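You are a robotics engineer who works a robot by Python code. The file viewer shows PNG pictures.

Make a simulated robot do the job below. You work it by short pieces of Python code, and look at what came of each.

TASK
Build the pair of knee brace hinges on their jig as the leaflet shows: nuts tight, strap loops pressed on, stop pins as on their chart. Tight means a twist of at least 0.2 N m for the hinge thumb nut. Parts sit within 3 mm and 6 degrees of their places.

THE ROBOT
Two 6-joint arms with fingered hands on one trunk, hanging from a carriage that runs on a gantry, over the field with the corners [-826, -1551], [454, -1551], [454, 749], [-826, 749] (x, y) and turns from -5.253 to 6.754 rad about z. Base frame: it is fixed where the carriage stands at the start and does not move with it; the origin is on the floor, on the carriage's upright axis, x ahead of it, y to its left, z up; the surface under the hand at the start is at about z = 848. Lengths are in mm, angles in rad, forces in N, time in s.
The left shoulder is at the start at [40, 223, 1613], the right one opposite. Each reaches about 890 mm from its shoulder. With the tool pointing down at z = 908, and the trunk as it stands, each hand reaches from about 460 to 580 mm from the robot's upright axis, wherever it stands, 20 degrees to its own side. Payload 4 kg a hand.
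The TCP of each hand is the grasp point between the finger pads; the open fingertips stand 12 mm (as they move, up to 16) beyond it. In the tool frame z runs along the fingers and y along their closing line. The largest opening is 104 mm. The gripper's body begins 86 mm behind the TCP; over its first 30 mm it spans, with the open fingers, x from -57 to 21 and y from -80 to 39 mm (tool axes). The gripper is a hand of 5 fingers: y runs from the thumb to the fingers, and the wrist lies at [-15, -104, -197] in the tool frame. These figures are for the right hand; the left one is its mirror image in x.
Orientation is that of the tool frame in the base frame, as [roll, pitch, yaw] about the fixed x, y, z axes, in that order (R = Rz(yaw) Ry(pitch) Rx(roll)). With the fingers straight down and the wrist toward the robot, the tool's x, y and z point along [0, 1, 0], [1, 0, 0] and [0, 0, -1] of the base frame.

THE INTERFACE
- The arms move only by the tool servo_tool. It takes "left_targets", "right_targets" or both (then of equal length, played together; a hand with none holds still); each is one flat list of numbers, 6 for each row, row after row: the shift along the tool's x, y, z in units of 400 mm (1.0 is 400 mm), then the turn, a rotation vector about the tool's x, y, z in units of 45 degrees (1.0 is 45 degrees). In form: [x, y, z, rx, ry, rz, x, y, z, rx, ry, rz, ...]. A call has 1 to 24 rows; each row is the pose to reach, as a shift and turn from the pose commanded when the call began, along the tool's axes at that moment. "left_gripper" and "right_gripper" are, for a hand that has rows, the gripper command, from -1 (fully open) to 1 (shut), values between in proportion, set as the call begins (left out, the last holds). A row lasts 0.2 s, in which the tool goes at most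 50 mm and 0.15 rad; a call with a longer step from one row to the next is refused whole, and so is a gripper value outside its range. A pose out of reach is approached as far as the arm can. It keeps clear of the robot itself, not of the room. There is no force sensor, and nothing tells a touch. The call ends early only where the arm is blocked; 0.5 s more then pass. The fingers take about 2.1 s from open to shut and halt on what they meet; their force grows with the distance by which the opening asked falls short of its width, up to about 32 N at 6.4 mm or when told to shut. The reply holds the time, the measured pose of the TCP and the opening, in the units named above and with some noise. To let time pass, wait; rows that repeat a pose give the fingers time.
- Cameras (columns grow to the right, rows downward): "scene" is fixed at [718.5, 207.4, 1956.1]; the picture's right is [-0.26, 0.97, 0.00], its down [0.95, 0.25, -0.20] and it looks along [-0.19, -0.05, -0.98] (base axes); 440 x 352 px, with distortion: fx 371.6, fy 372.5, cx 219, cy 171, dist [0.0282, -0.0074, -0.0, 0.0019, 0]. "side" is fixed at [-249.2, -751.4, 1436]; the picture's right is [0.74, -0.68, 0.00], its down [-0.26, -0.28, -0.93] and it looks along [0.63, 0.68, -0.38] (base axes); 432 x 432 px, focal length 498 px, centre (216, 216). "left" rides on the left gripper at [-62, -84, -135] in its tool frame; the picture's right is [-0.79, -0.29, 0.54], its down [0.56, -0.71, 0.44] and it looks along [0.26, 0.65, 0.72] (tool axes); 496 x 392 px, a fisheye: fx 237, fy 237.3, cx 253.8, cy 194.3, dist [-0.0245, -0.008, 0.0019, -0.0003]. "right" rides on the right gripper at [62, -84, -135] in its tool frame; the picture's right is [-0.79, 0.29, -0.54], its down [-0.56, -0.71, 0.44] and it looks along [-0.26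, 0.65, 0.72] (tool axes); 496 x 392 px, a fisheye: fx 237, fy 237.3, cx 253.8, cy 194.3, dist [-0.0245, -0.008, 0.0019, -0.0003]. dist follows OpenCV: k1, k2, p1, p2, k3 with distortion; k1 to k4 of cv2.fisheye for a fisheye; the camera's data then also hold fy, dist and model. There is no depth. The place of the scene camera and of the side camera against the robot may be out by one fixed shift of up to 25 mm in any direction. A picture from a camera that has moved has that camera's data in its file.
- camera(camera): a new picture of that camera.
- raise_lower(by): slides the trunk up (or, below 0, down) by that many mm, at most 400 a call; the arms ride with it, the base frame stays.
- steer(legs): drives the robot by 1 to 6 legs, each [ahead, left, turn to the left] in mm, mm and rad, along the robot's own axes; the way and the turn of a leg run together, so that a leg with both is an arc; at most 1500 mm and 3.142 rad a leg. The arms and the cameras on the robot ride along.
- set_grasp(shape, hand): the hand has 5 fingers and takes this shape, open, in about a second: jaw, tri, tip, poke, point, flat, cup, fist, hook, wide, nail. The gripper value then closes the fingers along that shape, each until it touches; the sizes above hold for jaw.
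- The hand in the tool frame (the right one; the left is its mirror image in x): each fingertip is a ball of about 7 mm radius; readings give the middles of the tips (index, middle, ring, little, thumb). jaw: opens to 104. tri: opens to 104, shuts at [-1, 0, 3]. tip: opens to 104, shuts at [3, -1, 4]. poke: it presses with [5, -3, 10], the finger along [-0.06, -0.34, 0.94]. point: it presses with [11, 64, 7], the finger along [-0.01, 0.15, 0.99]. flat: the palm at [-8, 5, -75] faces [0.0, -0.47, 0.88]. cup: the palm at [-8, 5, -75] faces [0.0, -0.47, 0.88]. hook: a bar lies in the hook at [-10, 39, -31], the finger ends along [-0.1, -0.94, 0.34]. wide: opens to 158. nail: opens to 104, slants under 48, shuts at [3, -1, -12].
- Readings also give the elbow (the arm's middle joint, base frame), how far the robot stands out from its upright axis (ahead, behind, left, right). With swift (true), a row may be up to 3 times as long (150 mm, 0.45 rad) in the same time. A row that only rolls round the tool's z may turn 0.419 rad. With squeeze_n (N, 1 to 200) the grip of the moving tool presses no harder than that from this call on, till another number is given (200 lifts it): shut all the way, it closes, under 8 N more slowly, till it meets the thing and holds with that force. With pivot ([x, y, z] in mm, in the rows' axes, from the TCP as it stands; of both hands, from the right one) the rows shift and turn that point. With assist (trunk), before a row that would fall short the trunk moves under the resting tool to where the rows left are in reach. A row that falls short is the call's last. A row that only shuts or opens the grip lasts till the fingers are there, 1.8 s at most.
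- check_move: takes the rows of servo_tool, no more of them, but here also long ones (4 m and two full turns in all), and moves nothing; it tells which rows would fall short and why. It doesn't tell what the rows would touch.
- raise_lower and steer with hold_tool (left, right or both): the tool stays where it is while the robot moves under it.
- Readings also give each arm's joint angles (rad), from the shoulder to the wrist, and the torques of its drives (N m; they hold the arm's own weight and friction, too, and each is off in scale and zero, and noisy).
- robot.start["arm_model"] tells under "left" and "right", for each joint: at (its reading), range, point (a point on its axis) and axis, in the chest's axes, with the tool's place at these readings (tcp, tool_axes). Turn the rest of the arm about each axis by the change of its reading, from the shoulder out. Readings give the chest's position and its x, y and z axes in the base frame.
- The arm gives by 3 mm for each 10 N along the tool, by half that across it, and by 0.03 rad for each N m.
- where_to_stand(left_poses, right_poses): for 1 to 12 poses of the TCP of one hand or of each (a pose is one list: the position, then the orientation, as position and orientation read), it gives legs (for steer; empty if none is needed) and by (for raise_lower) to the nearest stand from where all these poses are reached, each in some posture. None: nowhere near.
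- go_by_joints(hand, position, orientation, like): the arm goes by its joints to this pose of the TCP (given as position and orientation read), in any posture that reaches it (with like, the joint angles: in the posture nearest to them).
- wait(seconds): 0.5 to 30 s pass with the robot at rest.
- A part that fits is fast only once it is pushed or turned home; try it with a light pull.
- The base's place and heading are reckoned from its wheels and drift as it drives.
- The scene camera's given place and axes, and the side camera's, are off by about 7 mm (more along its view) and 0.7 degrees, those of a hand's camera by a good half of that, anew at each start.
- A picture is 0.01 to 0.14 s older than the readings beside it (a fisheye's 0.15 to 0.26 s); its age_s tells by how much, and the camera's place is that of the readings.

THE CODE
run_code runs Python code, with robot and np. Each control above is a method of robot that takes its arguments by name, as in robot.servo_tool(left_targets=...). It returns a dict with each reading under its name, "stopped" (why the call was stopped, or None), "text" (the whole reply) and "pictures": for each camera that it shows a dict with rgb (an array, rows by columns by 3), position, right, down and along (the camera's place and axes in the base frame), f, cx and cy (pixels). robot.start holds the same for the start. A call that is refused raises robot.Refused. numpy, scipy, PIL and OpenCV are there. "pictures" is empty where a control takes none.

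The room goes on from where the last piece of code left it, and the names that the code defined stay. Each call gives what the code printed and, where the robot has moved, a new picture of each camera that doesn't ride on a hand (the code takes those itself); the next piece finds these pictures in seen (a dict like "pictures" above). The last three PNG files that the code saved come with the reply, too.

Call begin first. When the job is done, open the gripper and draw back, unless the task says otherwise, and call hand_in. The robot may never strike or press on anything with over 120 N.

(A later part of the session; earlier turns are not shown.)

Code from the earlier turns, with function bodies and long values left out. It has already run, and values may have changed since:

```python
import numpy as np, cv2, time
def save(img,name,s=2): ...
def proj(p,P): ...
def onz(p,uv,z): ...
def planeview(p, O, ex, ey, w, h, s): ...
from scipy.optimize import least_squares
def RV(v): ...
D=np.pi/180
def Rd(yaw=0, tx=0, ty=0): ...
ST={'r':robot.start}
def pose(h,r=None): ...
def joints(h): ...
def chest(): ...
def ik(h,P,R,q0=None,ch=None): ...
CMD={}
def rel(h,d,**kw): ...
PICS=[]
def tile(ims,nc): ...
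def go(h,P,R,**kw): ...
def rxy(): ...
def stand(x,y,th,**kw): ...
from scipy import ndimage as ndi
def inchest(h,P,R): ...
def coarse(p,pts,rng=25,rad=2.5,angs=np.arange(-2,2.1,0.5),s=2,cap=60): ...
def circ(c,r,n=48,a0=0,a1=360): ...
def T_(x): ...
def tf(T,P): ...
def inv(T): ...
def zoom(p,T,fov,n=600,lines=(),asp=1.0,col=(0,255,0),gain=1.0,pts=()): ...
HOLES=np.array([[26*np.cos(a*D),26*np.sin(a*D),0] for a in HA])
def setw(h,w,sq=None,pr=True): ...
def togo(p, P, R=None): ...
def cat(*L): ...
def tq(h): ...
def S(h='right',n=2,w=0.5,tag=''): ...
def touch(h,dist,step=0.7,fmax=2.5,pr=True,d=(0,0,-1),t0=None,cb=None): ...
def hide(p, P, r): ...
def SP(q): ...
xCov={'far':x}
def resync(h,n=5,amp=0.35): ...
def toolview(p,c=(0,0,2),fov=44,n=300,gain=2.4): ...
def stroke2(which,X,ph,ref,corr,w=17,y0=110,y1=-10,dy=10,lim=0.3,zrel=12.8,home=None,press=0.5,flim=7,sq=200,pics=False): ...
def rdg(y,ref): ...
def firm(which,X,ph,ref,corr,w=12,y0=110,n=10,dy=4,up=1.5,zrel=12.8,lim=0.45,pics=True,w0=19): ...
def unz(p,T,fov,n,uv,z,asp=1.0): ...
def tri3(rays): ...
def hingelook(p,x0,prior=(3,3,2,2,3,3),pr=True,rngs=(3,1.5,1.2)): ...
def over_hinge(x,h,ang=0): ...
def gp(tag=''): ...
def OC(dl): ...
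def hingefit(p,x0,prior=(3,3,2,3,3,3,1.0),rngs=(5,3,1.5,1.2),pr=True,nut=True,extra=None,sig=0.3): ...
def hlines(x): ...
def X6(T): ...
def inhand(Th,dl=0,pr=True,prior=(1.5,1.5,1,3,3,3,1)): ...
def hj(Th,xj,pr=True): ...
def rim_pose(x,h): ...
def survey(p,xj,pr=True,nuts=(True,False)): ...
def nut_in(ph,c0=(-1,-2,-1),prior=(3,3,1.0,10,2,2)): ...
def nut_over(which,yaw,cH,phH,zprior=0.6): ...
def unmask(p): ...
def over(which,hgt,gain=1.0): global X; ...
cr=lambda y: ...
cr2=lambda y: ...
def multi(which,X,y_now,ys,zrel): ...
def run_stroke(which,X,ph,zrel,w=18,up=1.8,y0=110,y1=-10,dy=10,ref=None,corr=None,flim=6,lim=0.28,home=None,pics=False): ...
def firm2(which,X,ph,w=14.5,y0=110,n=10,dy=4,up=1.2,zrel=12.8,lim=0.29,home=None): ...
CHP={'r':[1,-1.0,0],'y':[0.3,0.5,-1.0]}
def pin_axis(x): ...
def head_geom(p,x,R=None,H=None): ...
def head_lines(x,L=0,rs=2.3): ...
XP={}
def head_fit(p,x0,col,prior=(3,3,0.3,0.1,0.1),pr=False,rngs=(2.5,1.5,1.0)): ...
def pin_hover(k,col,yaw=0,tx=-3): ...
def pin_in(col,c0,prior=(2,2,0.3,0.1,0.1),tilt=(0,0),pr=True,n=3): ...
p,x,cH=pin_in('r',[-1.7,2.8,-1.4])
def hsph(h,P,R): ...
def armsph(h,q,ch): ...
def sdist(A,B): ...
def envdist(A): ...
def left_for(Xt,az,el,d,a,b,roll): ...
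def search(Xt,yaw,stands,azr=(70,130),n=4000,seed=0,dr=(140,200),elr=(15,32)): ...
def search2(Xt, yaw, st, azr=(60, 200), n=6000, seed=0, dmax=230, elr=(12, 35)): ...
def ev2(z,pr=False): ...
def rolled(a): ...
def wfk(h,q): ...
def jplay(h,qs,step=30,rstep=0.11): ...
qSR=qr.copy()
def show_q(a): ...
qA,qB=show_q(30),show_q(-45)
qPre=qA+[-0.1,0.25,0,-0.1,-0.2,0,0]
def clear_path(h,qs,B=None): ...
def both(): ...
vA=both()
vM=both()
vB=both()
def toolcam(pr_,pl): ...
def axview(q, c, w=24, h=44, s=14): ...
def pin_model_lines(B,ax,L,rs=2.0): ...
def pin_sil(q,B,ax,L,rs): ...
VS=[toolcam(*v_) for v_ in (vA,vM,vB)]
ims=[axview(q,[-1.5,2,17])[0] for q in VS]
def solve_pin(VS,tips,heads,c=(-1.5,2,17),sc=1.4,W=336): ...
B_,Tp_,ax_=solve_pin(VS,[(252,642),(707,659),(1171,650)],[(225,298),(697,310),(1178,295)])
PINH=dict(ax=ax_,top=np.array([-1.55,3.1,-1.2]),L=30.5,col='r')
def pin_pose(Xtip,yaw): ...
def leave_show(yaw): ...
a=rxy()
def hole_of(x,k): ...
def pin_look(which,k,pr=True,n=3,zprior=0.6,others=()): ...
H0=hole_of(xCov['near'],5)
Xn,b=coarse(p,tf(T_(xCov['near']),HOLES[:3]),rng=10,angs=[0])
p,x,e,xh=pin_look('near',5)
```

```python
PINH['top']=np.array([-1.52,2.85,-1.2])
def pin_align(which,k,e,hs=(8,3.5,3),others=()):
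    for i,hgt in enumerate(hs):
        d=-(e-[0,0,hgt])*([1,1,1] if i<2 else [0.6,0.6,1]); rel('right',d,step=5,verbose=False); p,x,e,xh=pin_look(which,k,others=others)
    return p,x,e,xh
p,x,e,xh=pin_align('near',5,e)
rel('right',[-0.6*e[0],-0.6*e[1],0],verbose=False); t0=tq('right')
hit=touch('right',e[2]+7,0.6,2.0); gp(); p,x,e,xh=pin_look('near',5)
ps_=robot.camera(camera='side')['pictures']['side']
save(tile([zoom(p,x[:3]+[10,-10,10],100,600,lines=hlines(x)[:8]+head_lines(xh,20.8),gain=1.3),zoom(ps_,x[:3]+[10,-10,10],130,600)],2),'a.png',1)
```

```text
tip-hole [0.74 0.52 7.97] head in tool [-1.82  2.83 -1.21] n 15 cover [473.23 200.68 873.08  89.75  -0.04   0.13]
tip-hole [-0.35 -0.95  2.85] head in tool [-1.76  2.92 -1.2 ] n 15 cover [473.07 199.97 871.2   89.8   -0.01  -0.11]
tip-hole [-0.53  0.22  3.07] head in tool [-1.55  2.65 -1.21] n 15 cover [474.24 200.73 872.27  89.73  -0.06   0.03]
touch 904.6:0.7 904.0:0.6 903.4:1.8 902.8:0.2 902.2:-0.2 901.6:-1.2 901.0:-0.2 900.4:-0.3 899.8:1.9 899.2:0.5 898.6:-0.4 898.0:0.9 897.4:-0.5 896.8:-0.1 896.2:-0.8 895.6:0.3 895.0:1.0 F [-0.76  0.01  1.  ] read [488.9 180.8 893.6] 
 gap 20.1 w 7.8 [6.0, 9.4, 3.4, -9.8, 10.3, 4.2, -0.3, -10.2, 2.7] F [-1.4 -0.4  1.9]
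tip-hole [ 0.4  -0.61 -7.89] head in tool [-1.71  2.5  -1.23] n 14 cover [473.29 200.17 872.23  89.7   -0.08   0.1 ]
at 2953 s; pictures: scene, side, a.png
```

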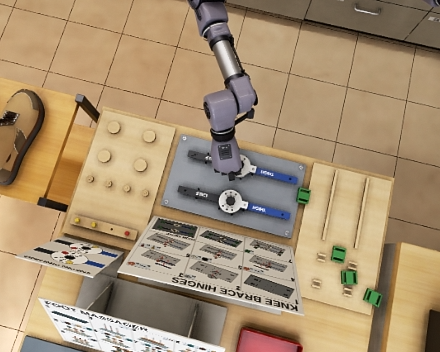

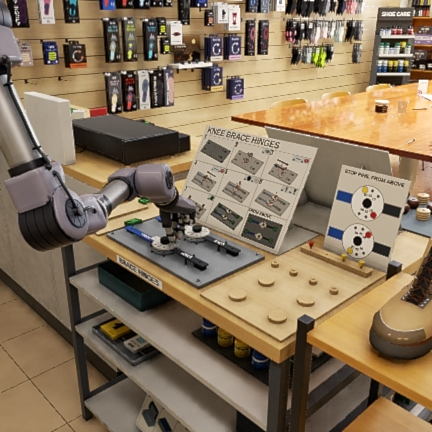

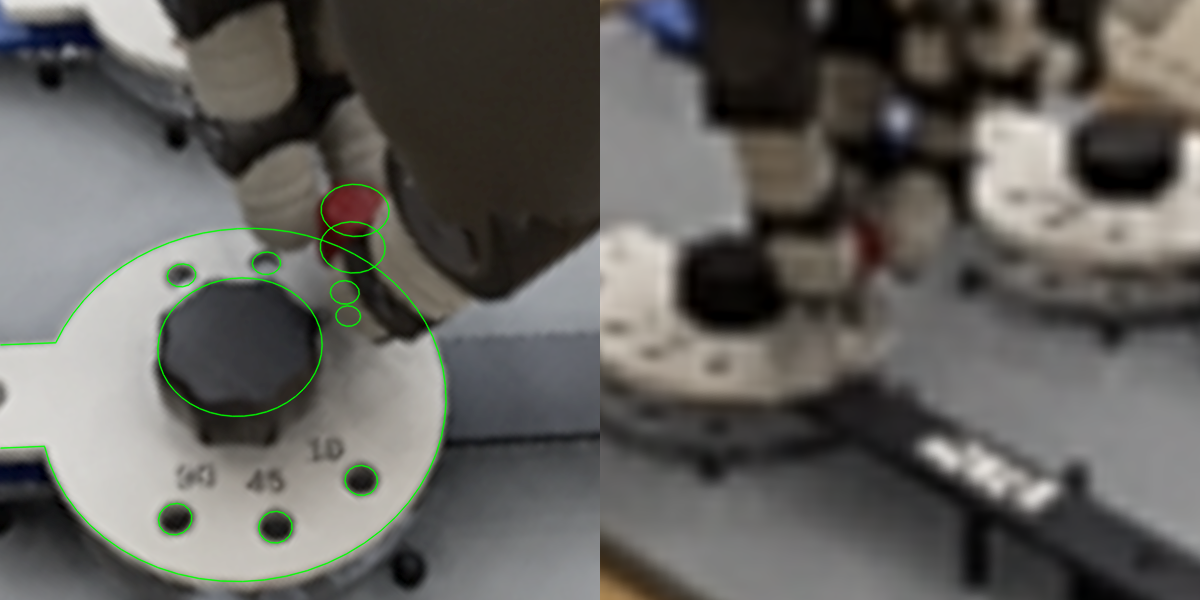

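```python
rel('right',[-0.5*e[0],-0.5*e[1],0],verbose=False)
hit=touch('right',15+e[2],0.6,2.0); gp(); p,x,e,xh=pin_look('near',5)
if e[2]<-12:
    setw('right',17,sq=200,pr=False); gp(); rel('right',[0,0,28],step=4,verbose=False)
def pin_seat(which,k,col,h0=12,pr=True,others=()):
    p=S('right',3); x0=np.r_[xCov[which][:2],872.5,xCov[which][3],0,0]
    def ex(q):
        for j in list(others)+[k]: hide(q,tf(T_(x0),[HOLES[j]+[0,0,3],HOLES[j]+[0,0,9],HOLES[j]+[0,0,h0]]),8)
    x=hingefit(p,x0,prior=(4,4,.6,2,.5,.5,1),extra=ex,pr=False,rngs=(3,1.5,1.2)); Hh=hole_of(x,k); best=None
    for h_ in (9.7,12.5,15.5):
        xh,ob=head_fit(p,np.r_[Hh+[0,0,h_],0,0],col,prior=(.25,.25,3,1,1),rngs=(2,1.5,1.0)); pp,u,ok,nn=ob
        r=np.abs(((proj(p,head_geom(p,xh)[0])-u)*nn).sum(1)); sc=np.where(ok,np.minimum(r,0.8),0.8).mean()
        if best is None or sc<best[0]: best=(sc,xh,ok.sum())
    xh=best[1]
    if pr: print('head above hole',xh[:3]-Hh,'score %.2f n %d'%(best[0],best[2]),'cover',x[:6])
    return p,x,xh
p,x,xh=pin_seat('near',5,'r')
ps_=robot.camera(camera='side')['pictures']['side']
save(tile([zoom(p,x[:3]+[10,-10,10],100,600,lines=head_lines(xh),gain=1.3),zoom(ps_,x[:3]+[10,-10,10],130,600)],2),'a.png',1)
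```

```text
touch 894.4:2.2 893.8:-0.3 893.2:-0.4 892.6:0.2 892.0:1.7 891.4:0.7 890.8:2.1 890.2:2.2 F [-2.08 -0.08  2.16] read [489.3 182.  889.6] HIT
 gap 20.9 w 7.4 [6.4, 9.8, 2.7, -10.5, 9.6, 4.3, 0.5, -11.2, 1.5] F [-1.9 -0.5  2.3]
tip-hole [  0.32   0.31 -12.43] head in tool [-1.84  2.55 -1.23] n 14 cover [473.44 199.97 872.65  89.74  -0.06   0.01]
 gap 30.9 w 17.3 [7.0, 14.9, 3.2, -10.0, 14.9, 4.4, 0.2, -16.0, 3.6] F [-0.2 -0.3  0.1]
head above hole [-0.03  0.25 11.07] score 0.46 n 15 cover [473.13 200.12 872.35  89.67  -0.1   -0.06]
at 2961 s; pictures: scene, side, a.png
```

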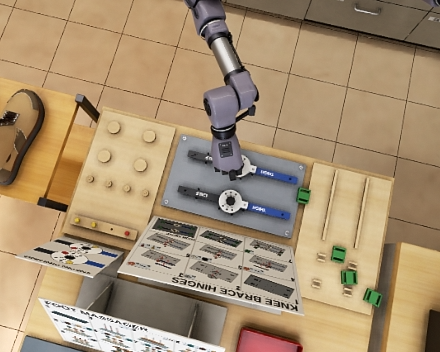

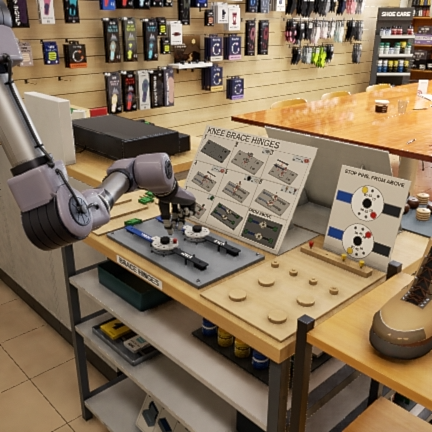

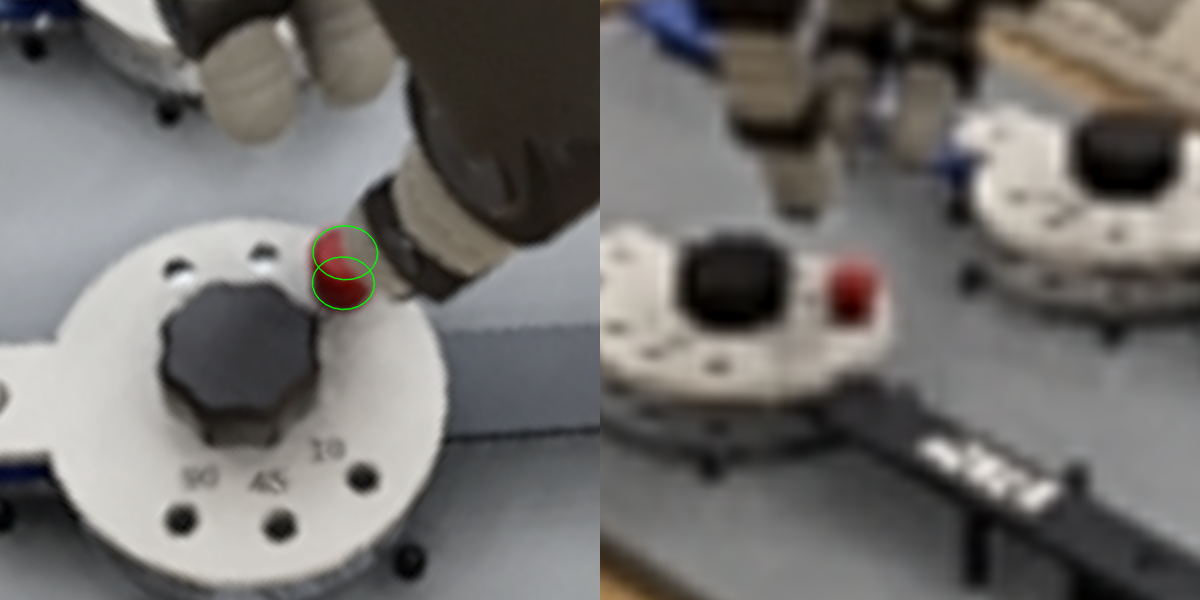

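```python
setw('right',30,pr=False); R=CMD['right'][1]; rel('right',-22*R[:,0],step=8,verbose=False)
p,x,xh=pin_seat('near',5,'r'); im1=zoom(p,x[:3]+[10,-10,10],90,500,lines=head_lines(xh),gain=1.3)
go('right',hole_of(x,5)+[14,5,42],Rd(85,-3),step=10,verbose=False); p,x,xh=pin_seat('near',5,'r'); im2=zoom(p,x[:3]+[10,-10,10],90,500,lines=head_lines(xh),gain=1.3)
save(tile([im1,im2],2),'a.png',1)
```

```text
head above hole [-0.06  0.34 10.67] score 0.24 n 24 cover [473.75 199.8  872.74  89.74  -0.06   0.  ]
head above hole [-0.33  0.23 10.66] score 0.13 n 24 cover [472.33 200.26 872.31  90.1   -0.14   0.06]
at 2966 s; pictures: scene, side, a.png
```

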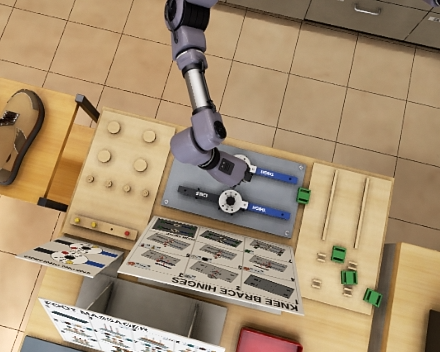

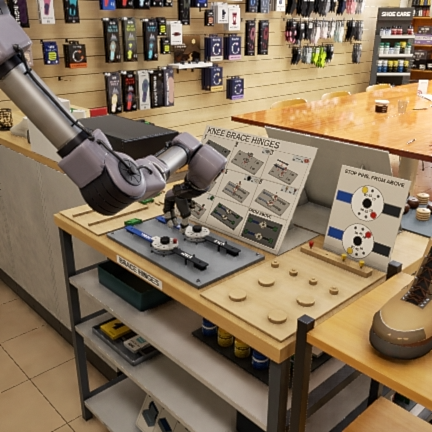

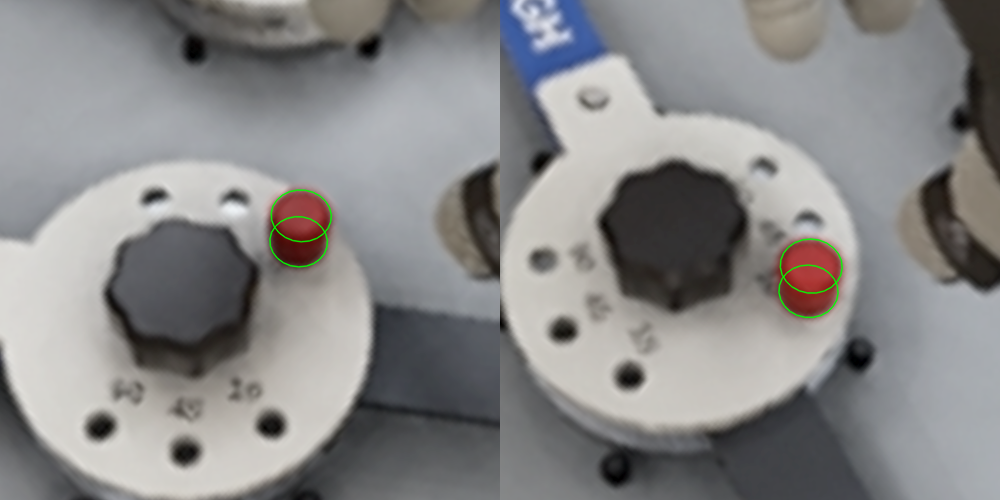

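```python
cP=np.array([-1.6,2.0,-1.2])
def to_rack(k):
    go('right',np.r_[CMD['right'][0][:2],950.],Rd(0,-3),step=15,verbose=False)
    a=rxy(); sy=XP[k][1]+117; stand(a[0],sy,a[2]); a=rxy(); stand(125,sy,a[2])
def pin_pick(k,col):
    p,x,Pg,R=pin_hover(k,col); global t0
    go('right',Pg+[0,0,4],R,step=3,verbose=False); touch('right',4,0.8,3.0); t0=tq('right')
    for w in (13,8,3): setw('right',w,sq=4,pr=False)
    gp(); p,x,c=pin_in(col,[-1.6,2.8,-1.2])
    for j in range(4): rel('right',[0,0,5],step=2,verbose=False)
    rel('right',[-5,0,20],step=5,verbose=False); p,x,c=pin_in(col,[-1.6,2.8,-1.2]); gp()
    return p,x,c
def show_pin(col):
    global VS
    go('right',CMD['right'][0]*[0,1,0]+[690,0,1000],CMD['right'][1],step=20,verbose=False)
    Bl=np.r_[hsph('left',*CMD['left']),armsph('left',joints('left'),chest())]; c_=clear_path('right',[qPre,qA,qSR,qB],Bl); print(c_); assert c_[0]>=28 and c_[1]>20
    jplay('right',[qPre,qA]); vs=[both()]; jplay('right',[qSR]); vs.append(both()); jplay('right',[qB]); vs.append(both())
    VS=[toolcam(*v_) for v_ in vs]; save(tile([axview(q,[-1.5,2,17])[0] for q in VS],3),'a.png',1.4); print(ST['r']['right_fingertips'])
to_rack(2); p,x,cH=pin_pick(2,'y'); save(zoom(p,x[:3]-[0,0,12],60,500,lines=head_lines(x),gain=1.5),'b.png',1)
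show_pin('y')
```

```text
drive None [-94.2, -51.1, 0.527] [-95.0, -51.8, 1422.3]
drive None [121.4, -46.0, 0.524] [119.8, -46.3, 1423.8]
resync [-0.23 -0.32  1.02] [ 0.11 -0.24 -0.05]
first [ 752.71 -165.5   878.4     0.      0.  ] 33
[ 752.44 -163.78  878.4 ] 6 [ 751.61 -162.44  876.41]
[ 754.89 -161.93  878.41] 5 [ 753.92 -160.92  876.37]
[ 754.89 -161.93  878.4 ] 0 [ 753.01 -161.43  877.6 ]
[ 757.24 -160.12  878.41] 4 [ 755.16 -159.3   876.6 ]
touch 880.1:-0.4 879.3:-1.3 878.5:-0.6 877.7:1.7 876.9:0.8 F [-0.87 -0.4   0.8 ] read [ 754.1 -159.8  876.7] 
 gap 21.6 w 8.5 [6.5, 10.2, 4.0, -10.3, 10.9, 2.7, 0.1, -11.1, 3.2] F [-3.   1.7  0.6]
head in tool [-2.7   5.61 -1.13] tilt [ 0. -0.] n 4
head in tool [-1.6  2.8 -1.2] tilt [0. 0.] n 0
 gap 17.8 w 3.2 [6.3, 8.6, 3.6, -10.6, 8.5, 3.9, -0.5, -9.2, 3.3] F [0.  0.6 0. ]
(38, 78)
rows 26 min z 982
right [-0.05  0.    0.    2.34  1.84 -1.15 -1.41] [ 450.2  148.2 1278.6]
rows 5 min z 1278
right [ 0.11  0.07  0.    2.29  1.87 -1.39 -1.73] [ 450.7  148.2 1278.5]
rows 8 min z 1278
right [ 0.29 -0.01  0.    2.36  1.67 -1.84 -2.11] [ 452.8  148.5 1281.4]
[[6.3, 8.6, 3.6], [-9.5, 9.1, 3.9], [-26.4, -6.5, -55.1], [-42.0, -9.7, -61.6], [-0.5, -9.2, 3.3]]
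at 3011 s; pictures: scene, side, b.png, a.png
```

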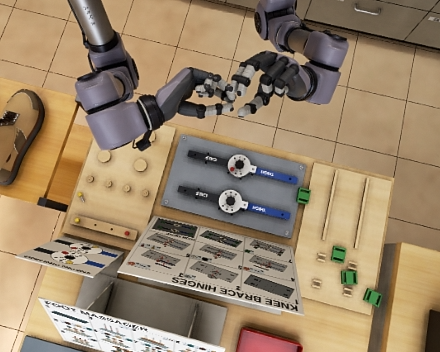

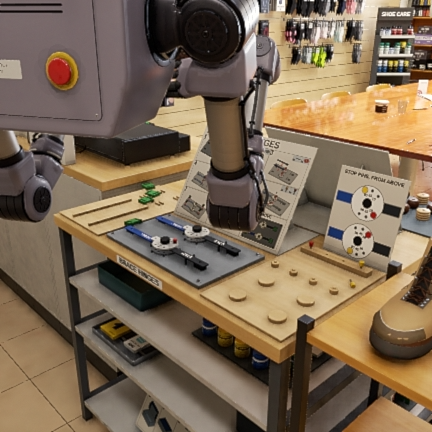

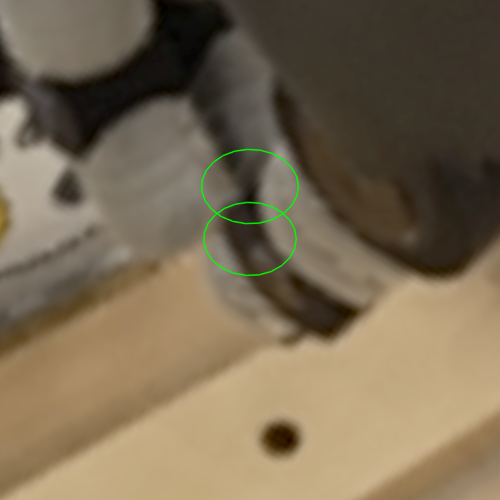

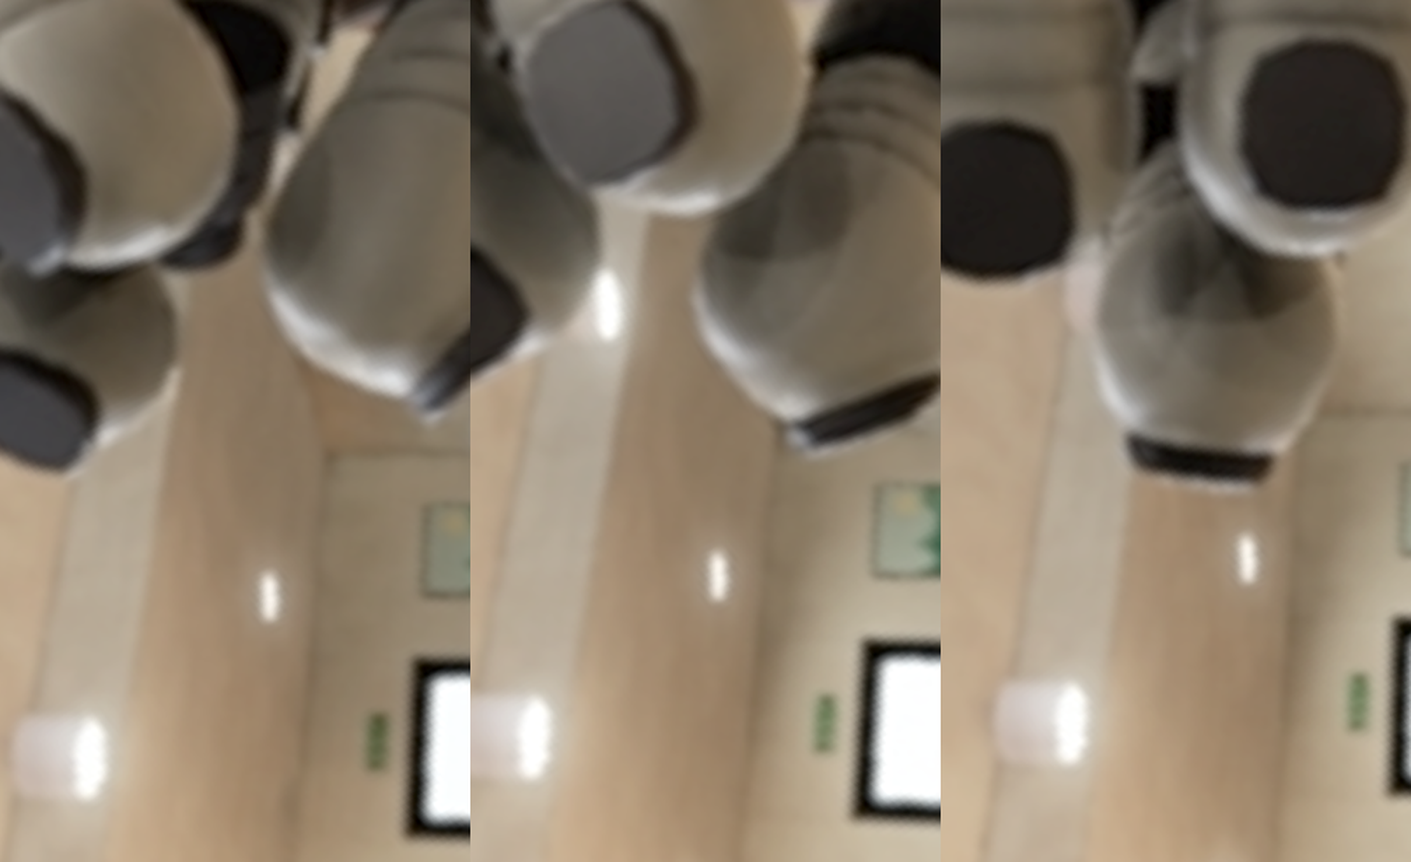

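```python
sc=seen['scene']; print(onz(sc,np.array([81,196.]),852)); save(sc['rgb'][160:250,50:150],'b.png',6)
leave_show(0); setw('right',40,sq=200,pr=False)
print(pose('right')[0])
pY=[]
for P,yaw in (((690,-250,935),0),((700,-250,925),-40),((690,-240,925),45)):
    go('right',np.array(P,float)+[0,0,20],Rd(yaw,-2),step=15,verbose=False); pY.append(S('right',4))
save(tile([q['rgb'] for q in pY],3),'a.png',1)
```

```text
[ 678.21 -229.61  852.  ]
[-0.09  0.3   0.    1.96 -0.1  -1.28  0.64] 3.8418236544251493e-13 0.4485128163089708
(39, 64)
rows 37 min z 969
right [-0.09  0.3   0.    1.97 -0.1  -1.3   0.64] [ 710.6 -166.7  985.3]
[ 710.5 -166.2  985.1]
at 3030 s; pictures: scene, side, b.png, a.png
```

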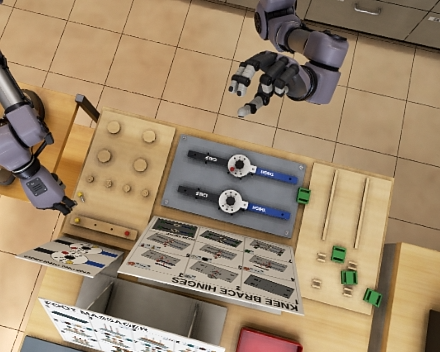

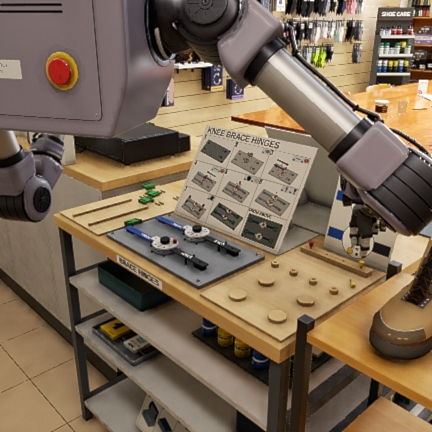

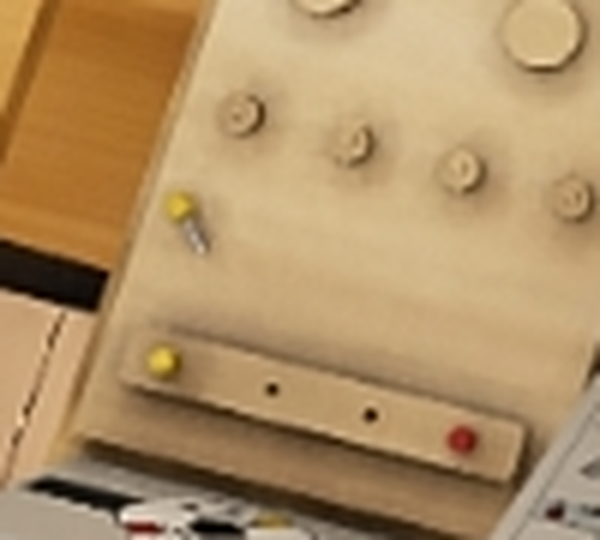

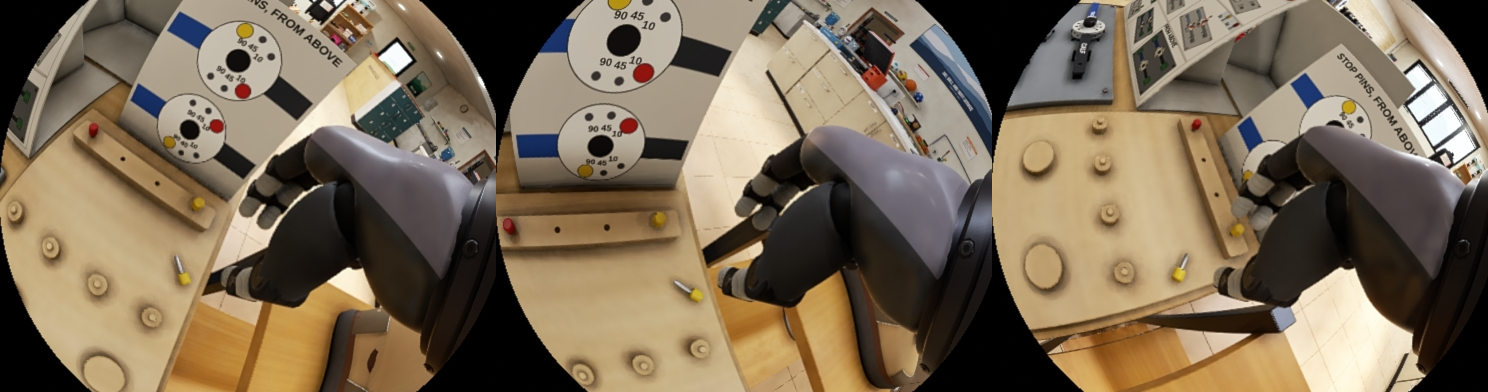

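```python
ids=[i for i in range(len(PICS)-30,len(PICS)) if PICS[i]['h']=='right' and PICS[i]['tool'][0][0]>735 and PICS[i]['tool'][0][1]<-140]; print(ids)
ims=[]
for i in ids[:6]:
    q=SP(PICS[i]); im=zoom(q,[749.2,-165,876],70,400,lines=head_lines([749.2,-165,878.4,0,0]),gain=1.2); ims.append(im)
save(tile(ims,3),'a.png',1)
q=SP(PICS[ids[1]]); uv=proj(q,np.array([749.2,-165,876.])).round().astype(int); print(q['rgb'][uv[1]-10:uv[1]+12:3,uv[0]-10:uv[0]+12:3].astype(float)@np.array(CHP['y']))
print(q['occ'][uv[1]-10:uv[1]+12:3,uv[0]-10:uv[0]+12:3])
```

```text
[888, 889, 890, 891, 892, 893]
[[21.4 21.2 21.9 23.7 23.9 24.  24.8 24. ]
 [21.1 25.3 44.6 60.9 57.6 36.9 24.1 24.3]
 [30.9 52.5 73.2 79.5 75.7 67.8 31.5 23.1]
 [47.1 55.  47.  40.  37.5 41.1 24.2 20.9]
 [42.5 21.3  6.   2.2  6.4  5.6  6.9  6.7]
 [21.3  9.4  4.6  7.4  5.2  7.5 -2.3 -0.9]
 [13.4  7.8  5.7 10.4 -2.7  4.   1.1  1. ]
 [16.1  9.5 11.2 14.3  8.3  4.6  6.2  6.2]]
[[0 0 0 0 0 0 0 0]
 [0 0 0 0 0 0 0 0]
 [0 0 0 0 0 0 1 1]
 [0 0 0 0 1 1 1 1]
 [0 0 1 1 1 1 1 1]
 [0 1 1 1 1 1 1 1]
 [1 1 1 1 1 1 1 1]
 [1 1 1 1 1 1 1 1]]
at 3030 s; pictures: a.png
```

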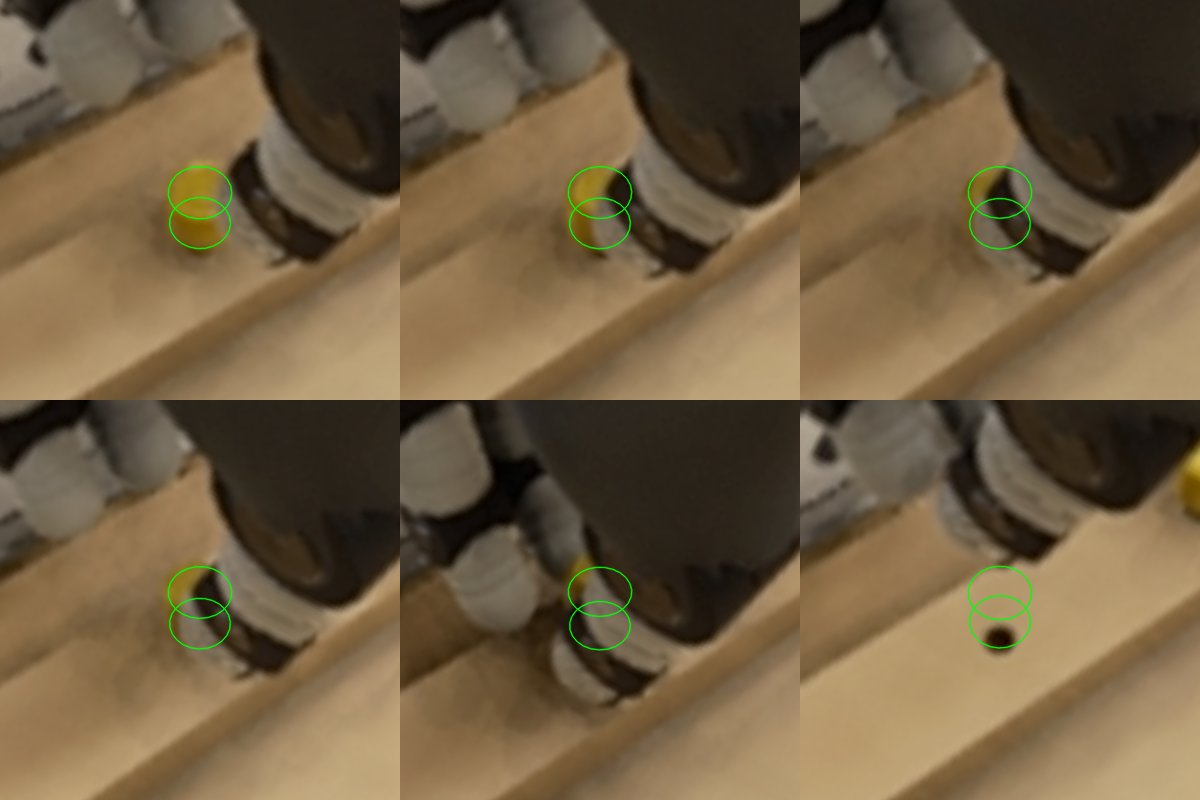

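```python
def pin_hover(k,col,yaw=0,tx=-3):
    R=Rd(yaw,tx); setw('right',38,sq=200,pr=False); x=np.r_[XP[k][:2],878.4,0,0]
    go('right',x[:3]-R@cP+[0,0,30],R,step=12,verbose=False); resync('right'); Ps=[]
    p=S('right',3); uv=proj(p,x[:3]-[0,0,5]).round().astype(int); g=(p['rgb'].astype(float)@np.array(CHP[col]))[uv[1]-18:uv[1]+19,uv[0]-18:uv[0]+19]; m=g>(np.median(g)+0.4*(g.max()-np.median(g)))
    c=np.array(ndi.center_of_mass(m))[::-1]+uv-18; x[:2]=onz(p,c,873.5)[:2]; print('first',x,m.sum()); assert 70<m.sum()<260
    for dz in (20,17,16,None):
        x,ob=head_fit(p,np.r_[x[:2],878.4,0,0],col); Pc,_=togo(p,x[:3]-R@cP,R); Ps.append(Pc); print(x[:3],ob[2].sum(),Pc); assert ob[2].sum()>=15
        if dz: go('right',Pc+[0,0,dz],R,step=6,verbose=False); p=S('right',3)
    assert np.ptp(np.array(Ps[1:])[:,:2],axis=0).max()<2.0
    return p,x,np.mean(Ps[1:],0),R
def pin_grab(Pg,R,col):
    global t0
    setw('right',24,pr=False); go('right',Pg+[0,0,4],R,step=3,verbose=False); touch('right',4,0.8,3.0); t0=tq('right')
    p,x,c=pin_in(col,cP); d=(c-cP)*[1,1,0]; assert np.linalg.norm(d)<3
    if np.linalg.norm(d)>0.7: rel('right',R@d*0.7,verbose=False)
    for w in (13,8,3): setw('right',w,sq=4,pr=False)
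    gp(); p,x,c=pin_in(col,[-1.6,2.8,-1.2]); return p,x,c
def pin_lift(col):
    for j in range(4): rel('right',[0,0,5],step=2,verbose=False)
    rel('right',[-5,0,20],step=5,verbose=False); p,x,c=pin_in(col,[-1.6,2.8,-1.2]); gp(); return p,x,c
go('right',np.array([720,-215,945.]),Rd(0,-3),step=15,verbose=False); a=rxy(); stand(125,-98,a[2])
p,x,Pg,R=pin_hover(3,'y'); im1=zoom(p,x[:3]-[0,0,4],60,500,lines=head_lines(x),gain=1.3)
p,x,cH=pin_grab(Pg,R,'y'); save(tile([im1,zoom(p,x[:3]-[0,0,4],60,500,lines=head_lines(x),gain=1.3)],2),'a.png',1)
```

```text
drive None [121.0, -94.2, 0.523] [124.7, -97.6, 1421.7]
resync [1.79 1.63 1.11] [-0.17  0.22 -0.05]
first [ 748.91 -215.06  878.4     0.      0.  ] 199
[ 748.22 -214.4   878.45] 22 [ 747.38 -213.05  878.48]
[ 749.51 -214.67  878.5 ] 24 [ 748.63 -213.79  877.63]
[ 749.22 -214.51  878.49] 24 [ 749.08 -214.08  878.09]
[ 748.22 -214.68  878.49] 24 [ 748.23 -213.54  877.66]
touch 881.0:0.2 880.2:-2.3 879.4:-1.1 878.6:-1.1 877.8:-0.5 F [ 0.08 -0.21 -0.47] read [ 747.8 -213.8  879.9] 
head in tool [-0.45  0.38 -1.23] tilt [ 0. -0.] n 16
 gap 20.0 w 10.8 [5.9, 9.8, 3.5, -10.3, 11.1, 2.9, 1.0, -9.6, 1.2] F [0.2 0.7 0.5]
head in tool [-2.49  2.9  -1.2 ] tilt [ 0. -0.] n 13
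at 3053 s; pictures: scene, side, a.png
```

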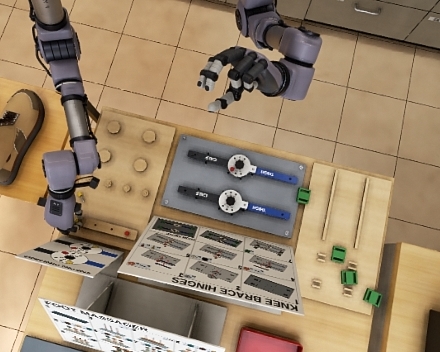

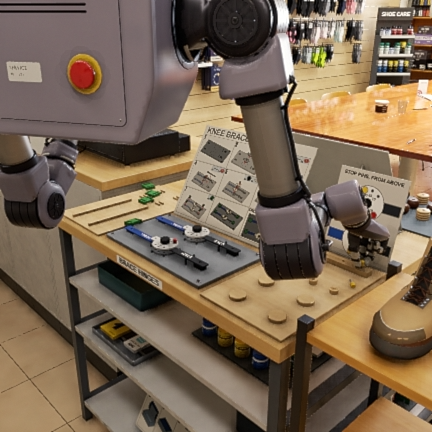

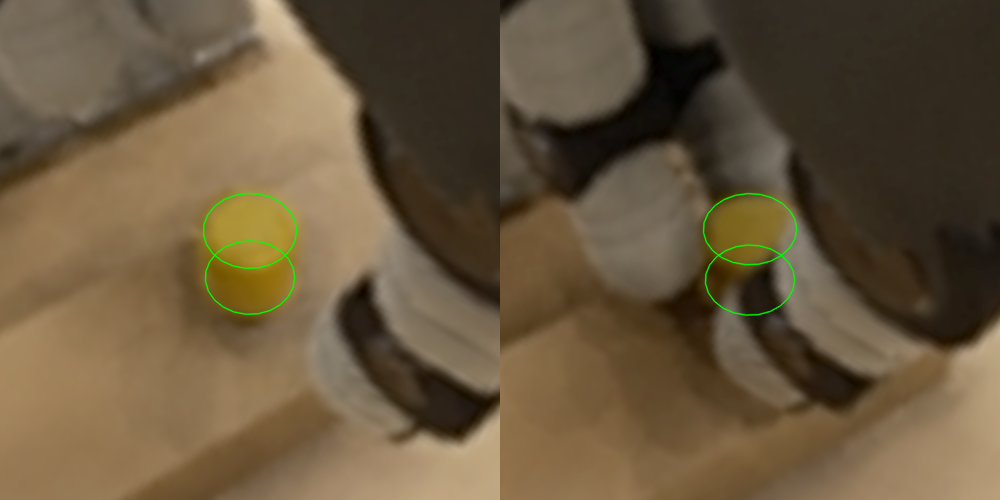

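```python
setw('right',26,pr=False); resync('right',n=6); print(CMD['right'][0])
def head_rel(col,n=2):
    cs=[]
    for j in range(n):
        p=S('right',3); x,ob=head_fit(unmask(p),np.r_[tf(p['T'],cP)[:2],878.4,0,0],col,rngs=(2.5,1.5,1.0)); cs.append(tf(inv(p['T']),x[:3])); print(x[:3],ob[2].sum(),cs[-1],p['T'][0]); assert ob[2].sum()>=12
        if j<n-1: rel('right',[0.3,-0.3,0.2],verbose=False)
    return p,x,np.mean(cs,0)
p,x,c=head_rel('y'); R=CMD['right'][1]; rel('right',R@(c-cP),step=1.5,verbose=False); p,x,c=head_rel('y')
save(zoom(p,x[:3]-[0,0,4],60,500,lines=head_lines(x),gain=1.3),'a.png',1)
```

```text
resync [-0.49  0.35  0.08] [ 0.07 -0.22  0.02]
[ 747.03 -212.64  877.81]
[ 748.78 -215.33  878.46] 17 [-2.24  2.65 -0.88] [ 746.18 -213.08  877.44]
[ 748.84 -215.44  878.47] 18 [-2.36  2.71 -0.88] [ 746.19 -213.08  877.44]
[ 749.64 -215.52  878.47] 18 [-1.63  1.52 -0.63] [ 748.16 -213.9   877.76]
[ 749.42 -215.41  878.49] 18 [-1.51  1.37 -0.66] [ 748.09 -213.9   877.76]
at 3061 s; pictures: scene, side, a.png
```

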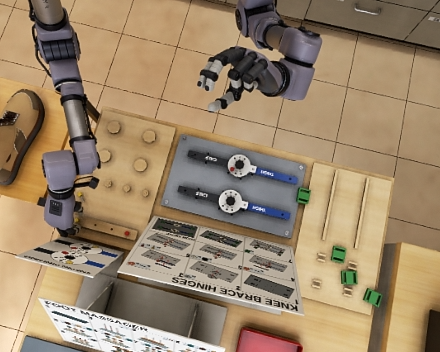

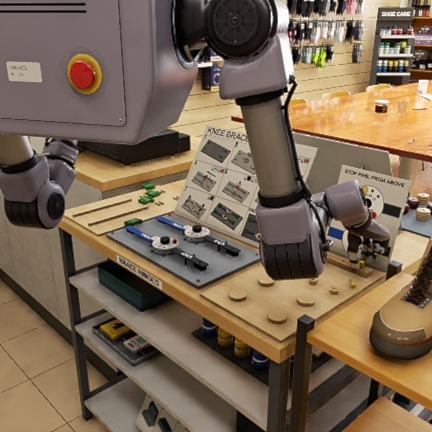

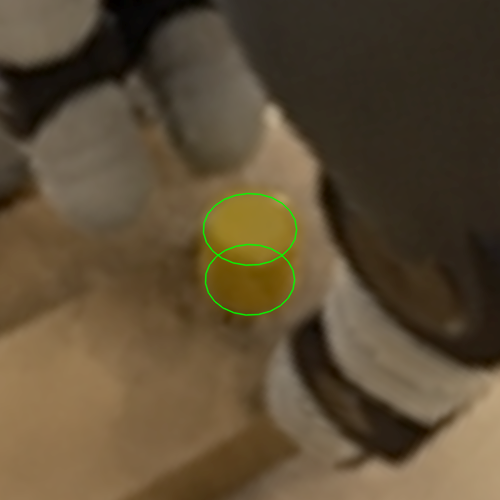

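```python
rel('right',R@np.array([0,-0.7,0.8]),step=1.5,verbose=False); t0=tq('right')
for w in (13,8,3): setw('right',w,sq=4,pr=False); gp(w)
p,x,c=pin_in('y',[-1.6,2.8,-1.2]); im1=zoom(p,x[:3]-[0,0,4],60,500,lines=head_lines(x),gain=1.3)
p,x,cH=pin_lift('y'); save(tile([im1,zoom(p,x[:3]-[0,0,4],60,500,lines=head_lines(x),gain=1.3)],2),'b.png',1)
def gap_():
    t=np.array(ST['r']['right_fingertips']); return (t[0,1]+t[1,1])/2-t[4,1]
if gap_()>19.3 and abs(cH[0]+1.6)<1.2: show_pin('y')
```

```text
13 gap 27.8 w 13.0 [7.1, 12.8, 3.8, -10.1, 14.2, 2.9, -0.4, -14.3, 2.5] F [ 0.7 -0.2 -0.4]
8 gap 23.4 w 6.9 [6.2, 12.3, 4.2, -10.0, 11.0, 4.1, 0.5, -11.7, 2.8] F [ 2.1  0.1 -1.8]
3 gap 19.9 w 5.7 [5.8, 8.6, 3.9, -9.7, 10.4, 3.7, 0.0, -10.4, 3.1] F [ 1.3 -0.2 -1.9]
head in tool [-2.27  3.03 -1.19] tilt [-0. -0.] n 11
head in tool [-2.02  3.11 -1.21] tilt [ 0. -0.] n 13
 gap 19.7 w 5.9 [6.3, 9.6, 4.7, -10.2, 10.2, 2.3, -0.1, -9.8, 3.1] F [ 0.7  0.  -0.5]
(37, 74)
rows 26 min z 981
right [-0.06  0.03  0.    2.33  1.89 -1.13 -1.44] [ 454.5   92.7 1276.8]
rows 5 min z 1275
right [ 0.1   0.09  0.    2.29  1.89 -1.38 -1.74] [ 454.9   93.  1276.4]
rows 8 min z 1276
right [ 0.29  0.01  0.    2.36  1.69 -1.82 -2.12] [ 456.4   94.5 1278.8]
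[[6.3, 9.6, 4.7], [-10.7, 10.6, 3.8], [-27.2, -5.6, -62.3], [-42.4, -9.5, -66.5], [-0.1, -9.8, 3.1]]
at 3086 s; pictures: scene, side, b.png, a.png
```

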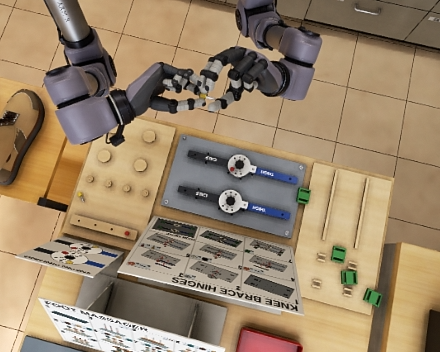

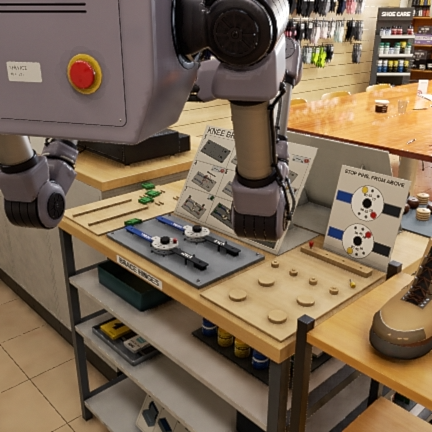

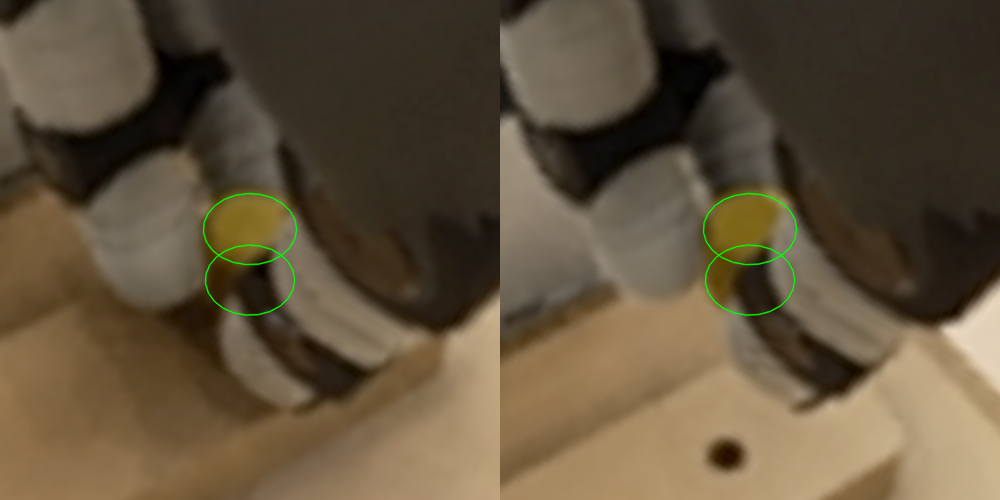

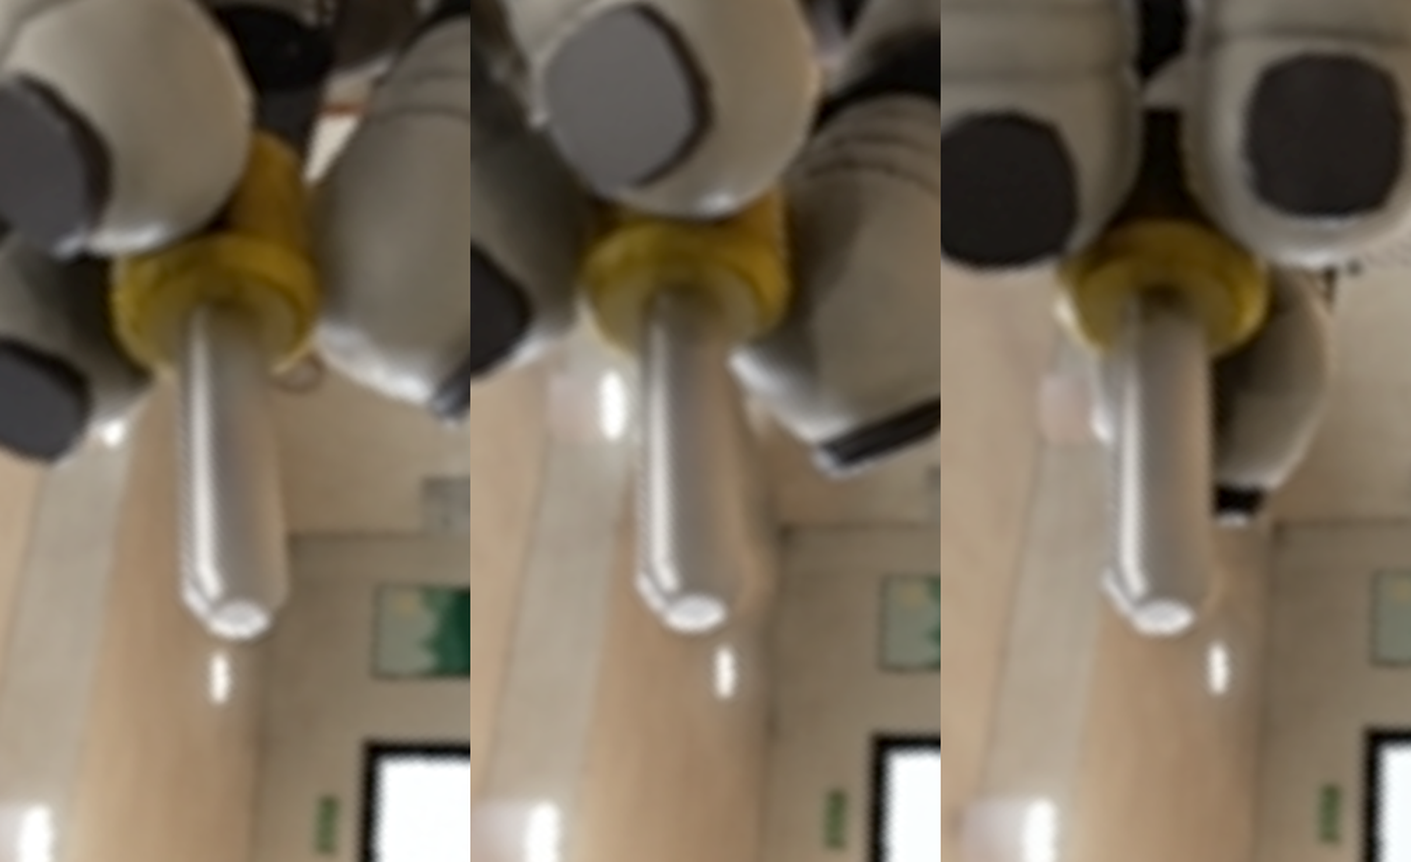

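```python
B_,Tp_,ax_=solve_pin(VS,[(240,618),(695,611),(1163,616)],[(216,303),(685,292),(1164,292)])
print(np.degrees(np.arcsin(ax_[:2])),[q['position'].round(1) for q in VS])
ims=[]
for q in VS:
    im,pj=axview(q,[-1.5,2,17])
    for ln in pin_model_lines(B_,ax_,np.linalg.norm(Tp_-B_)+0.7,1.4): cv2.polylines(im,[(pj(ln)*16).round().astype(np.int32)],False,(0,255,0),1,cv2.LINE_AA,4)
    ims.append(im)
save(tile(ims,3),'a.png',1)
```

```text
B [-1.77  2.9   7.7 ] tip [-1.94  1.72 28.07] L 20.41 axis [-0.01 -0.06  1.  ] res [[-0.17, -0.14, 0.08, 0.07], [0.18, 0.08, 0.24, 0.27], [-0.12, 0.06, 0.29, -0.06]]
[-0.48 -3.33] [array([54.6, 16.5, 68. ]), array([41.7, 42.1, 68. ]), array([ 1.6, 60.5, 67.4])]
at 3086 s; pictures: a.png
```

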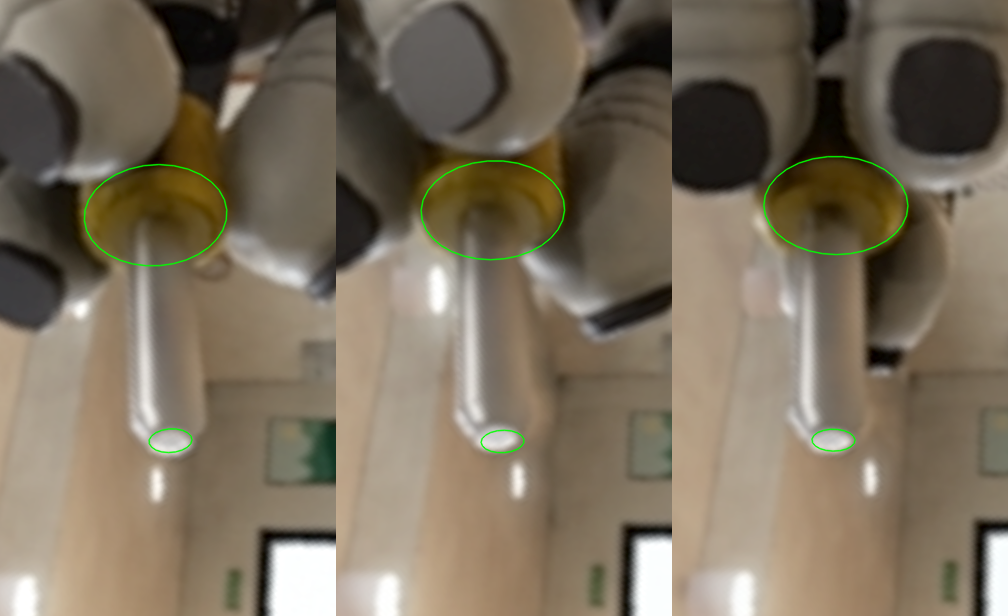

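```python
PINH=dict(ax=ax_,top=np.array([-1.75,2.85,-1.7]),L=30.3,col='y')
def goto_hole(which,k,yaw,others=()):
    H0=hole_of(xCov[which],k); leave_show(yaw)
    a=rxy(); stand(H0[0]-590,a[1],a[2]); a=rxy(); stand(H0[0]-590,H0[1]+121,a[2])
    go('right',*pin_pose(H0+[0,0,25],yaw),step=15,verbose=False); resync('right')
    p=S('right',2); P=tf(T_(xCov[which]),HOLES); u=proj(p,P).round().astype(int); ok=[not p['occ'][b,a] and j not in others for j,(a,b) in enumerate(u)]
    Xn,b=coarse(p,P[ok],rng=8,angs=[0]); print(b,ok); xCov[which][:2]+=b[1:3]
    return pin_look(which,k,others=others)
xCov['far']=np.array([584.5,200.5,872.5,90.3,0,0])
p,x,e,xh=goto_hole('far',3,95)
save(zoom(p,x[:3]+[10,5,15],130,800,lines=hlines(x)[:8]+head_lines(xh,20.8)+[circ(hole_of(x,3),4.5)],gain=1.3),'a.png',1)
```

```text
[ 0.11  0.76  0.    1.67  1.37 -1.4  -1.07] 2.859238033269563e-13 0.6078685497898089
(38, 75)
rows 30 min z 981
right [ 0.1   0.76  0.    1.67  1.39 -1.39 -1.07] [ 713.9 -218.8  981.7]
drive None [20.3, -94.7, 0.528] [21.8, -97.1, 1422.7]
drive None [11.9, 337.6, 0.518] [13.7, 337.5, 1422.5]
resync [-0.87 -0.59  0.52] [-0.08 -0.03  0.01]
(np.float32(347.54007), np.float64(-0.5), np.float64(1.0), 0) [True, True, True, True, True, True]
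tip-hole [ 1.36 -0.69 24.81] head in tool [-1.72  3.07 -1.69] n 13 cover [583.37 200.26 872.52  90.65  -0.1    0.19]
at 3103 s; pictures: scene, side, a.png
```

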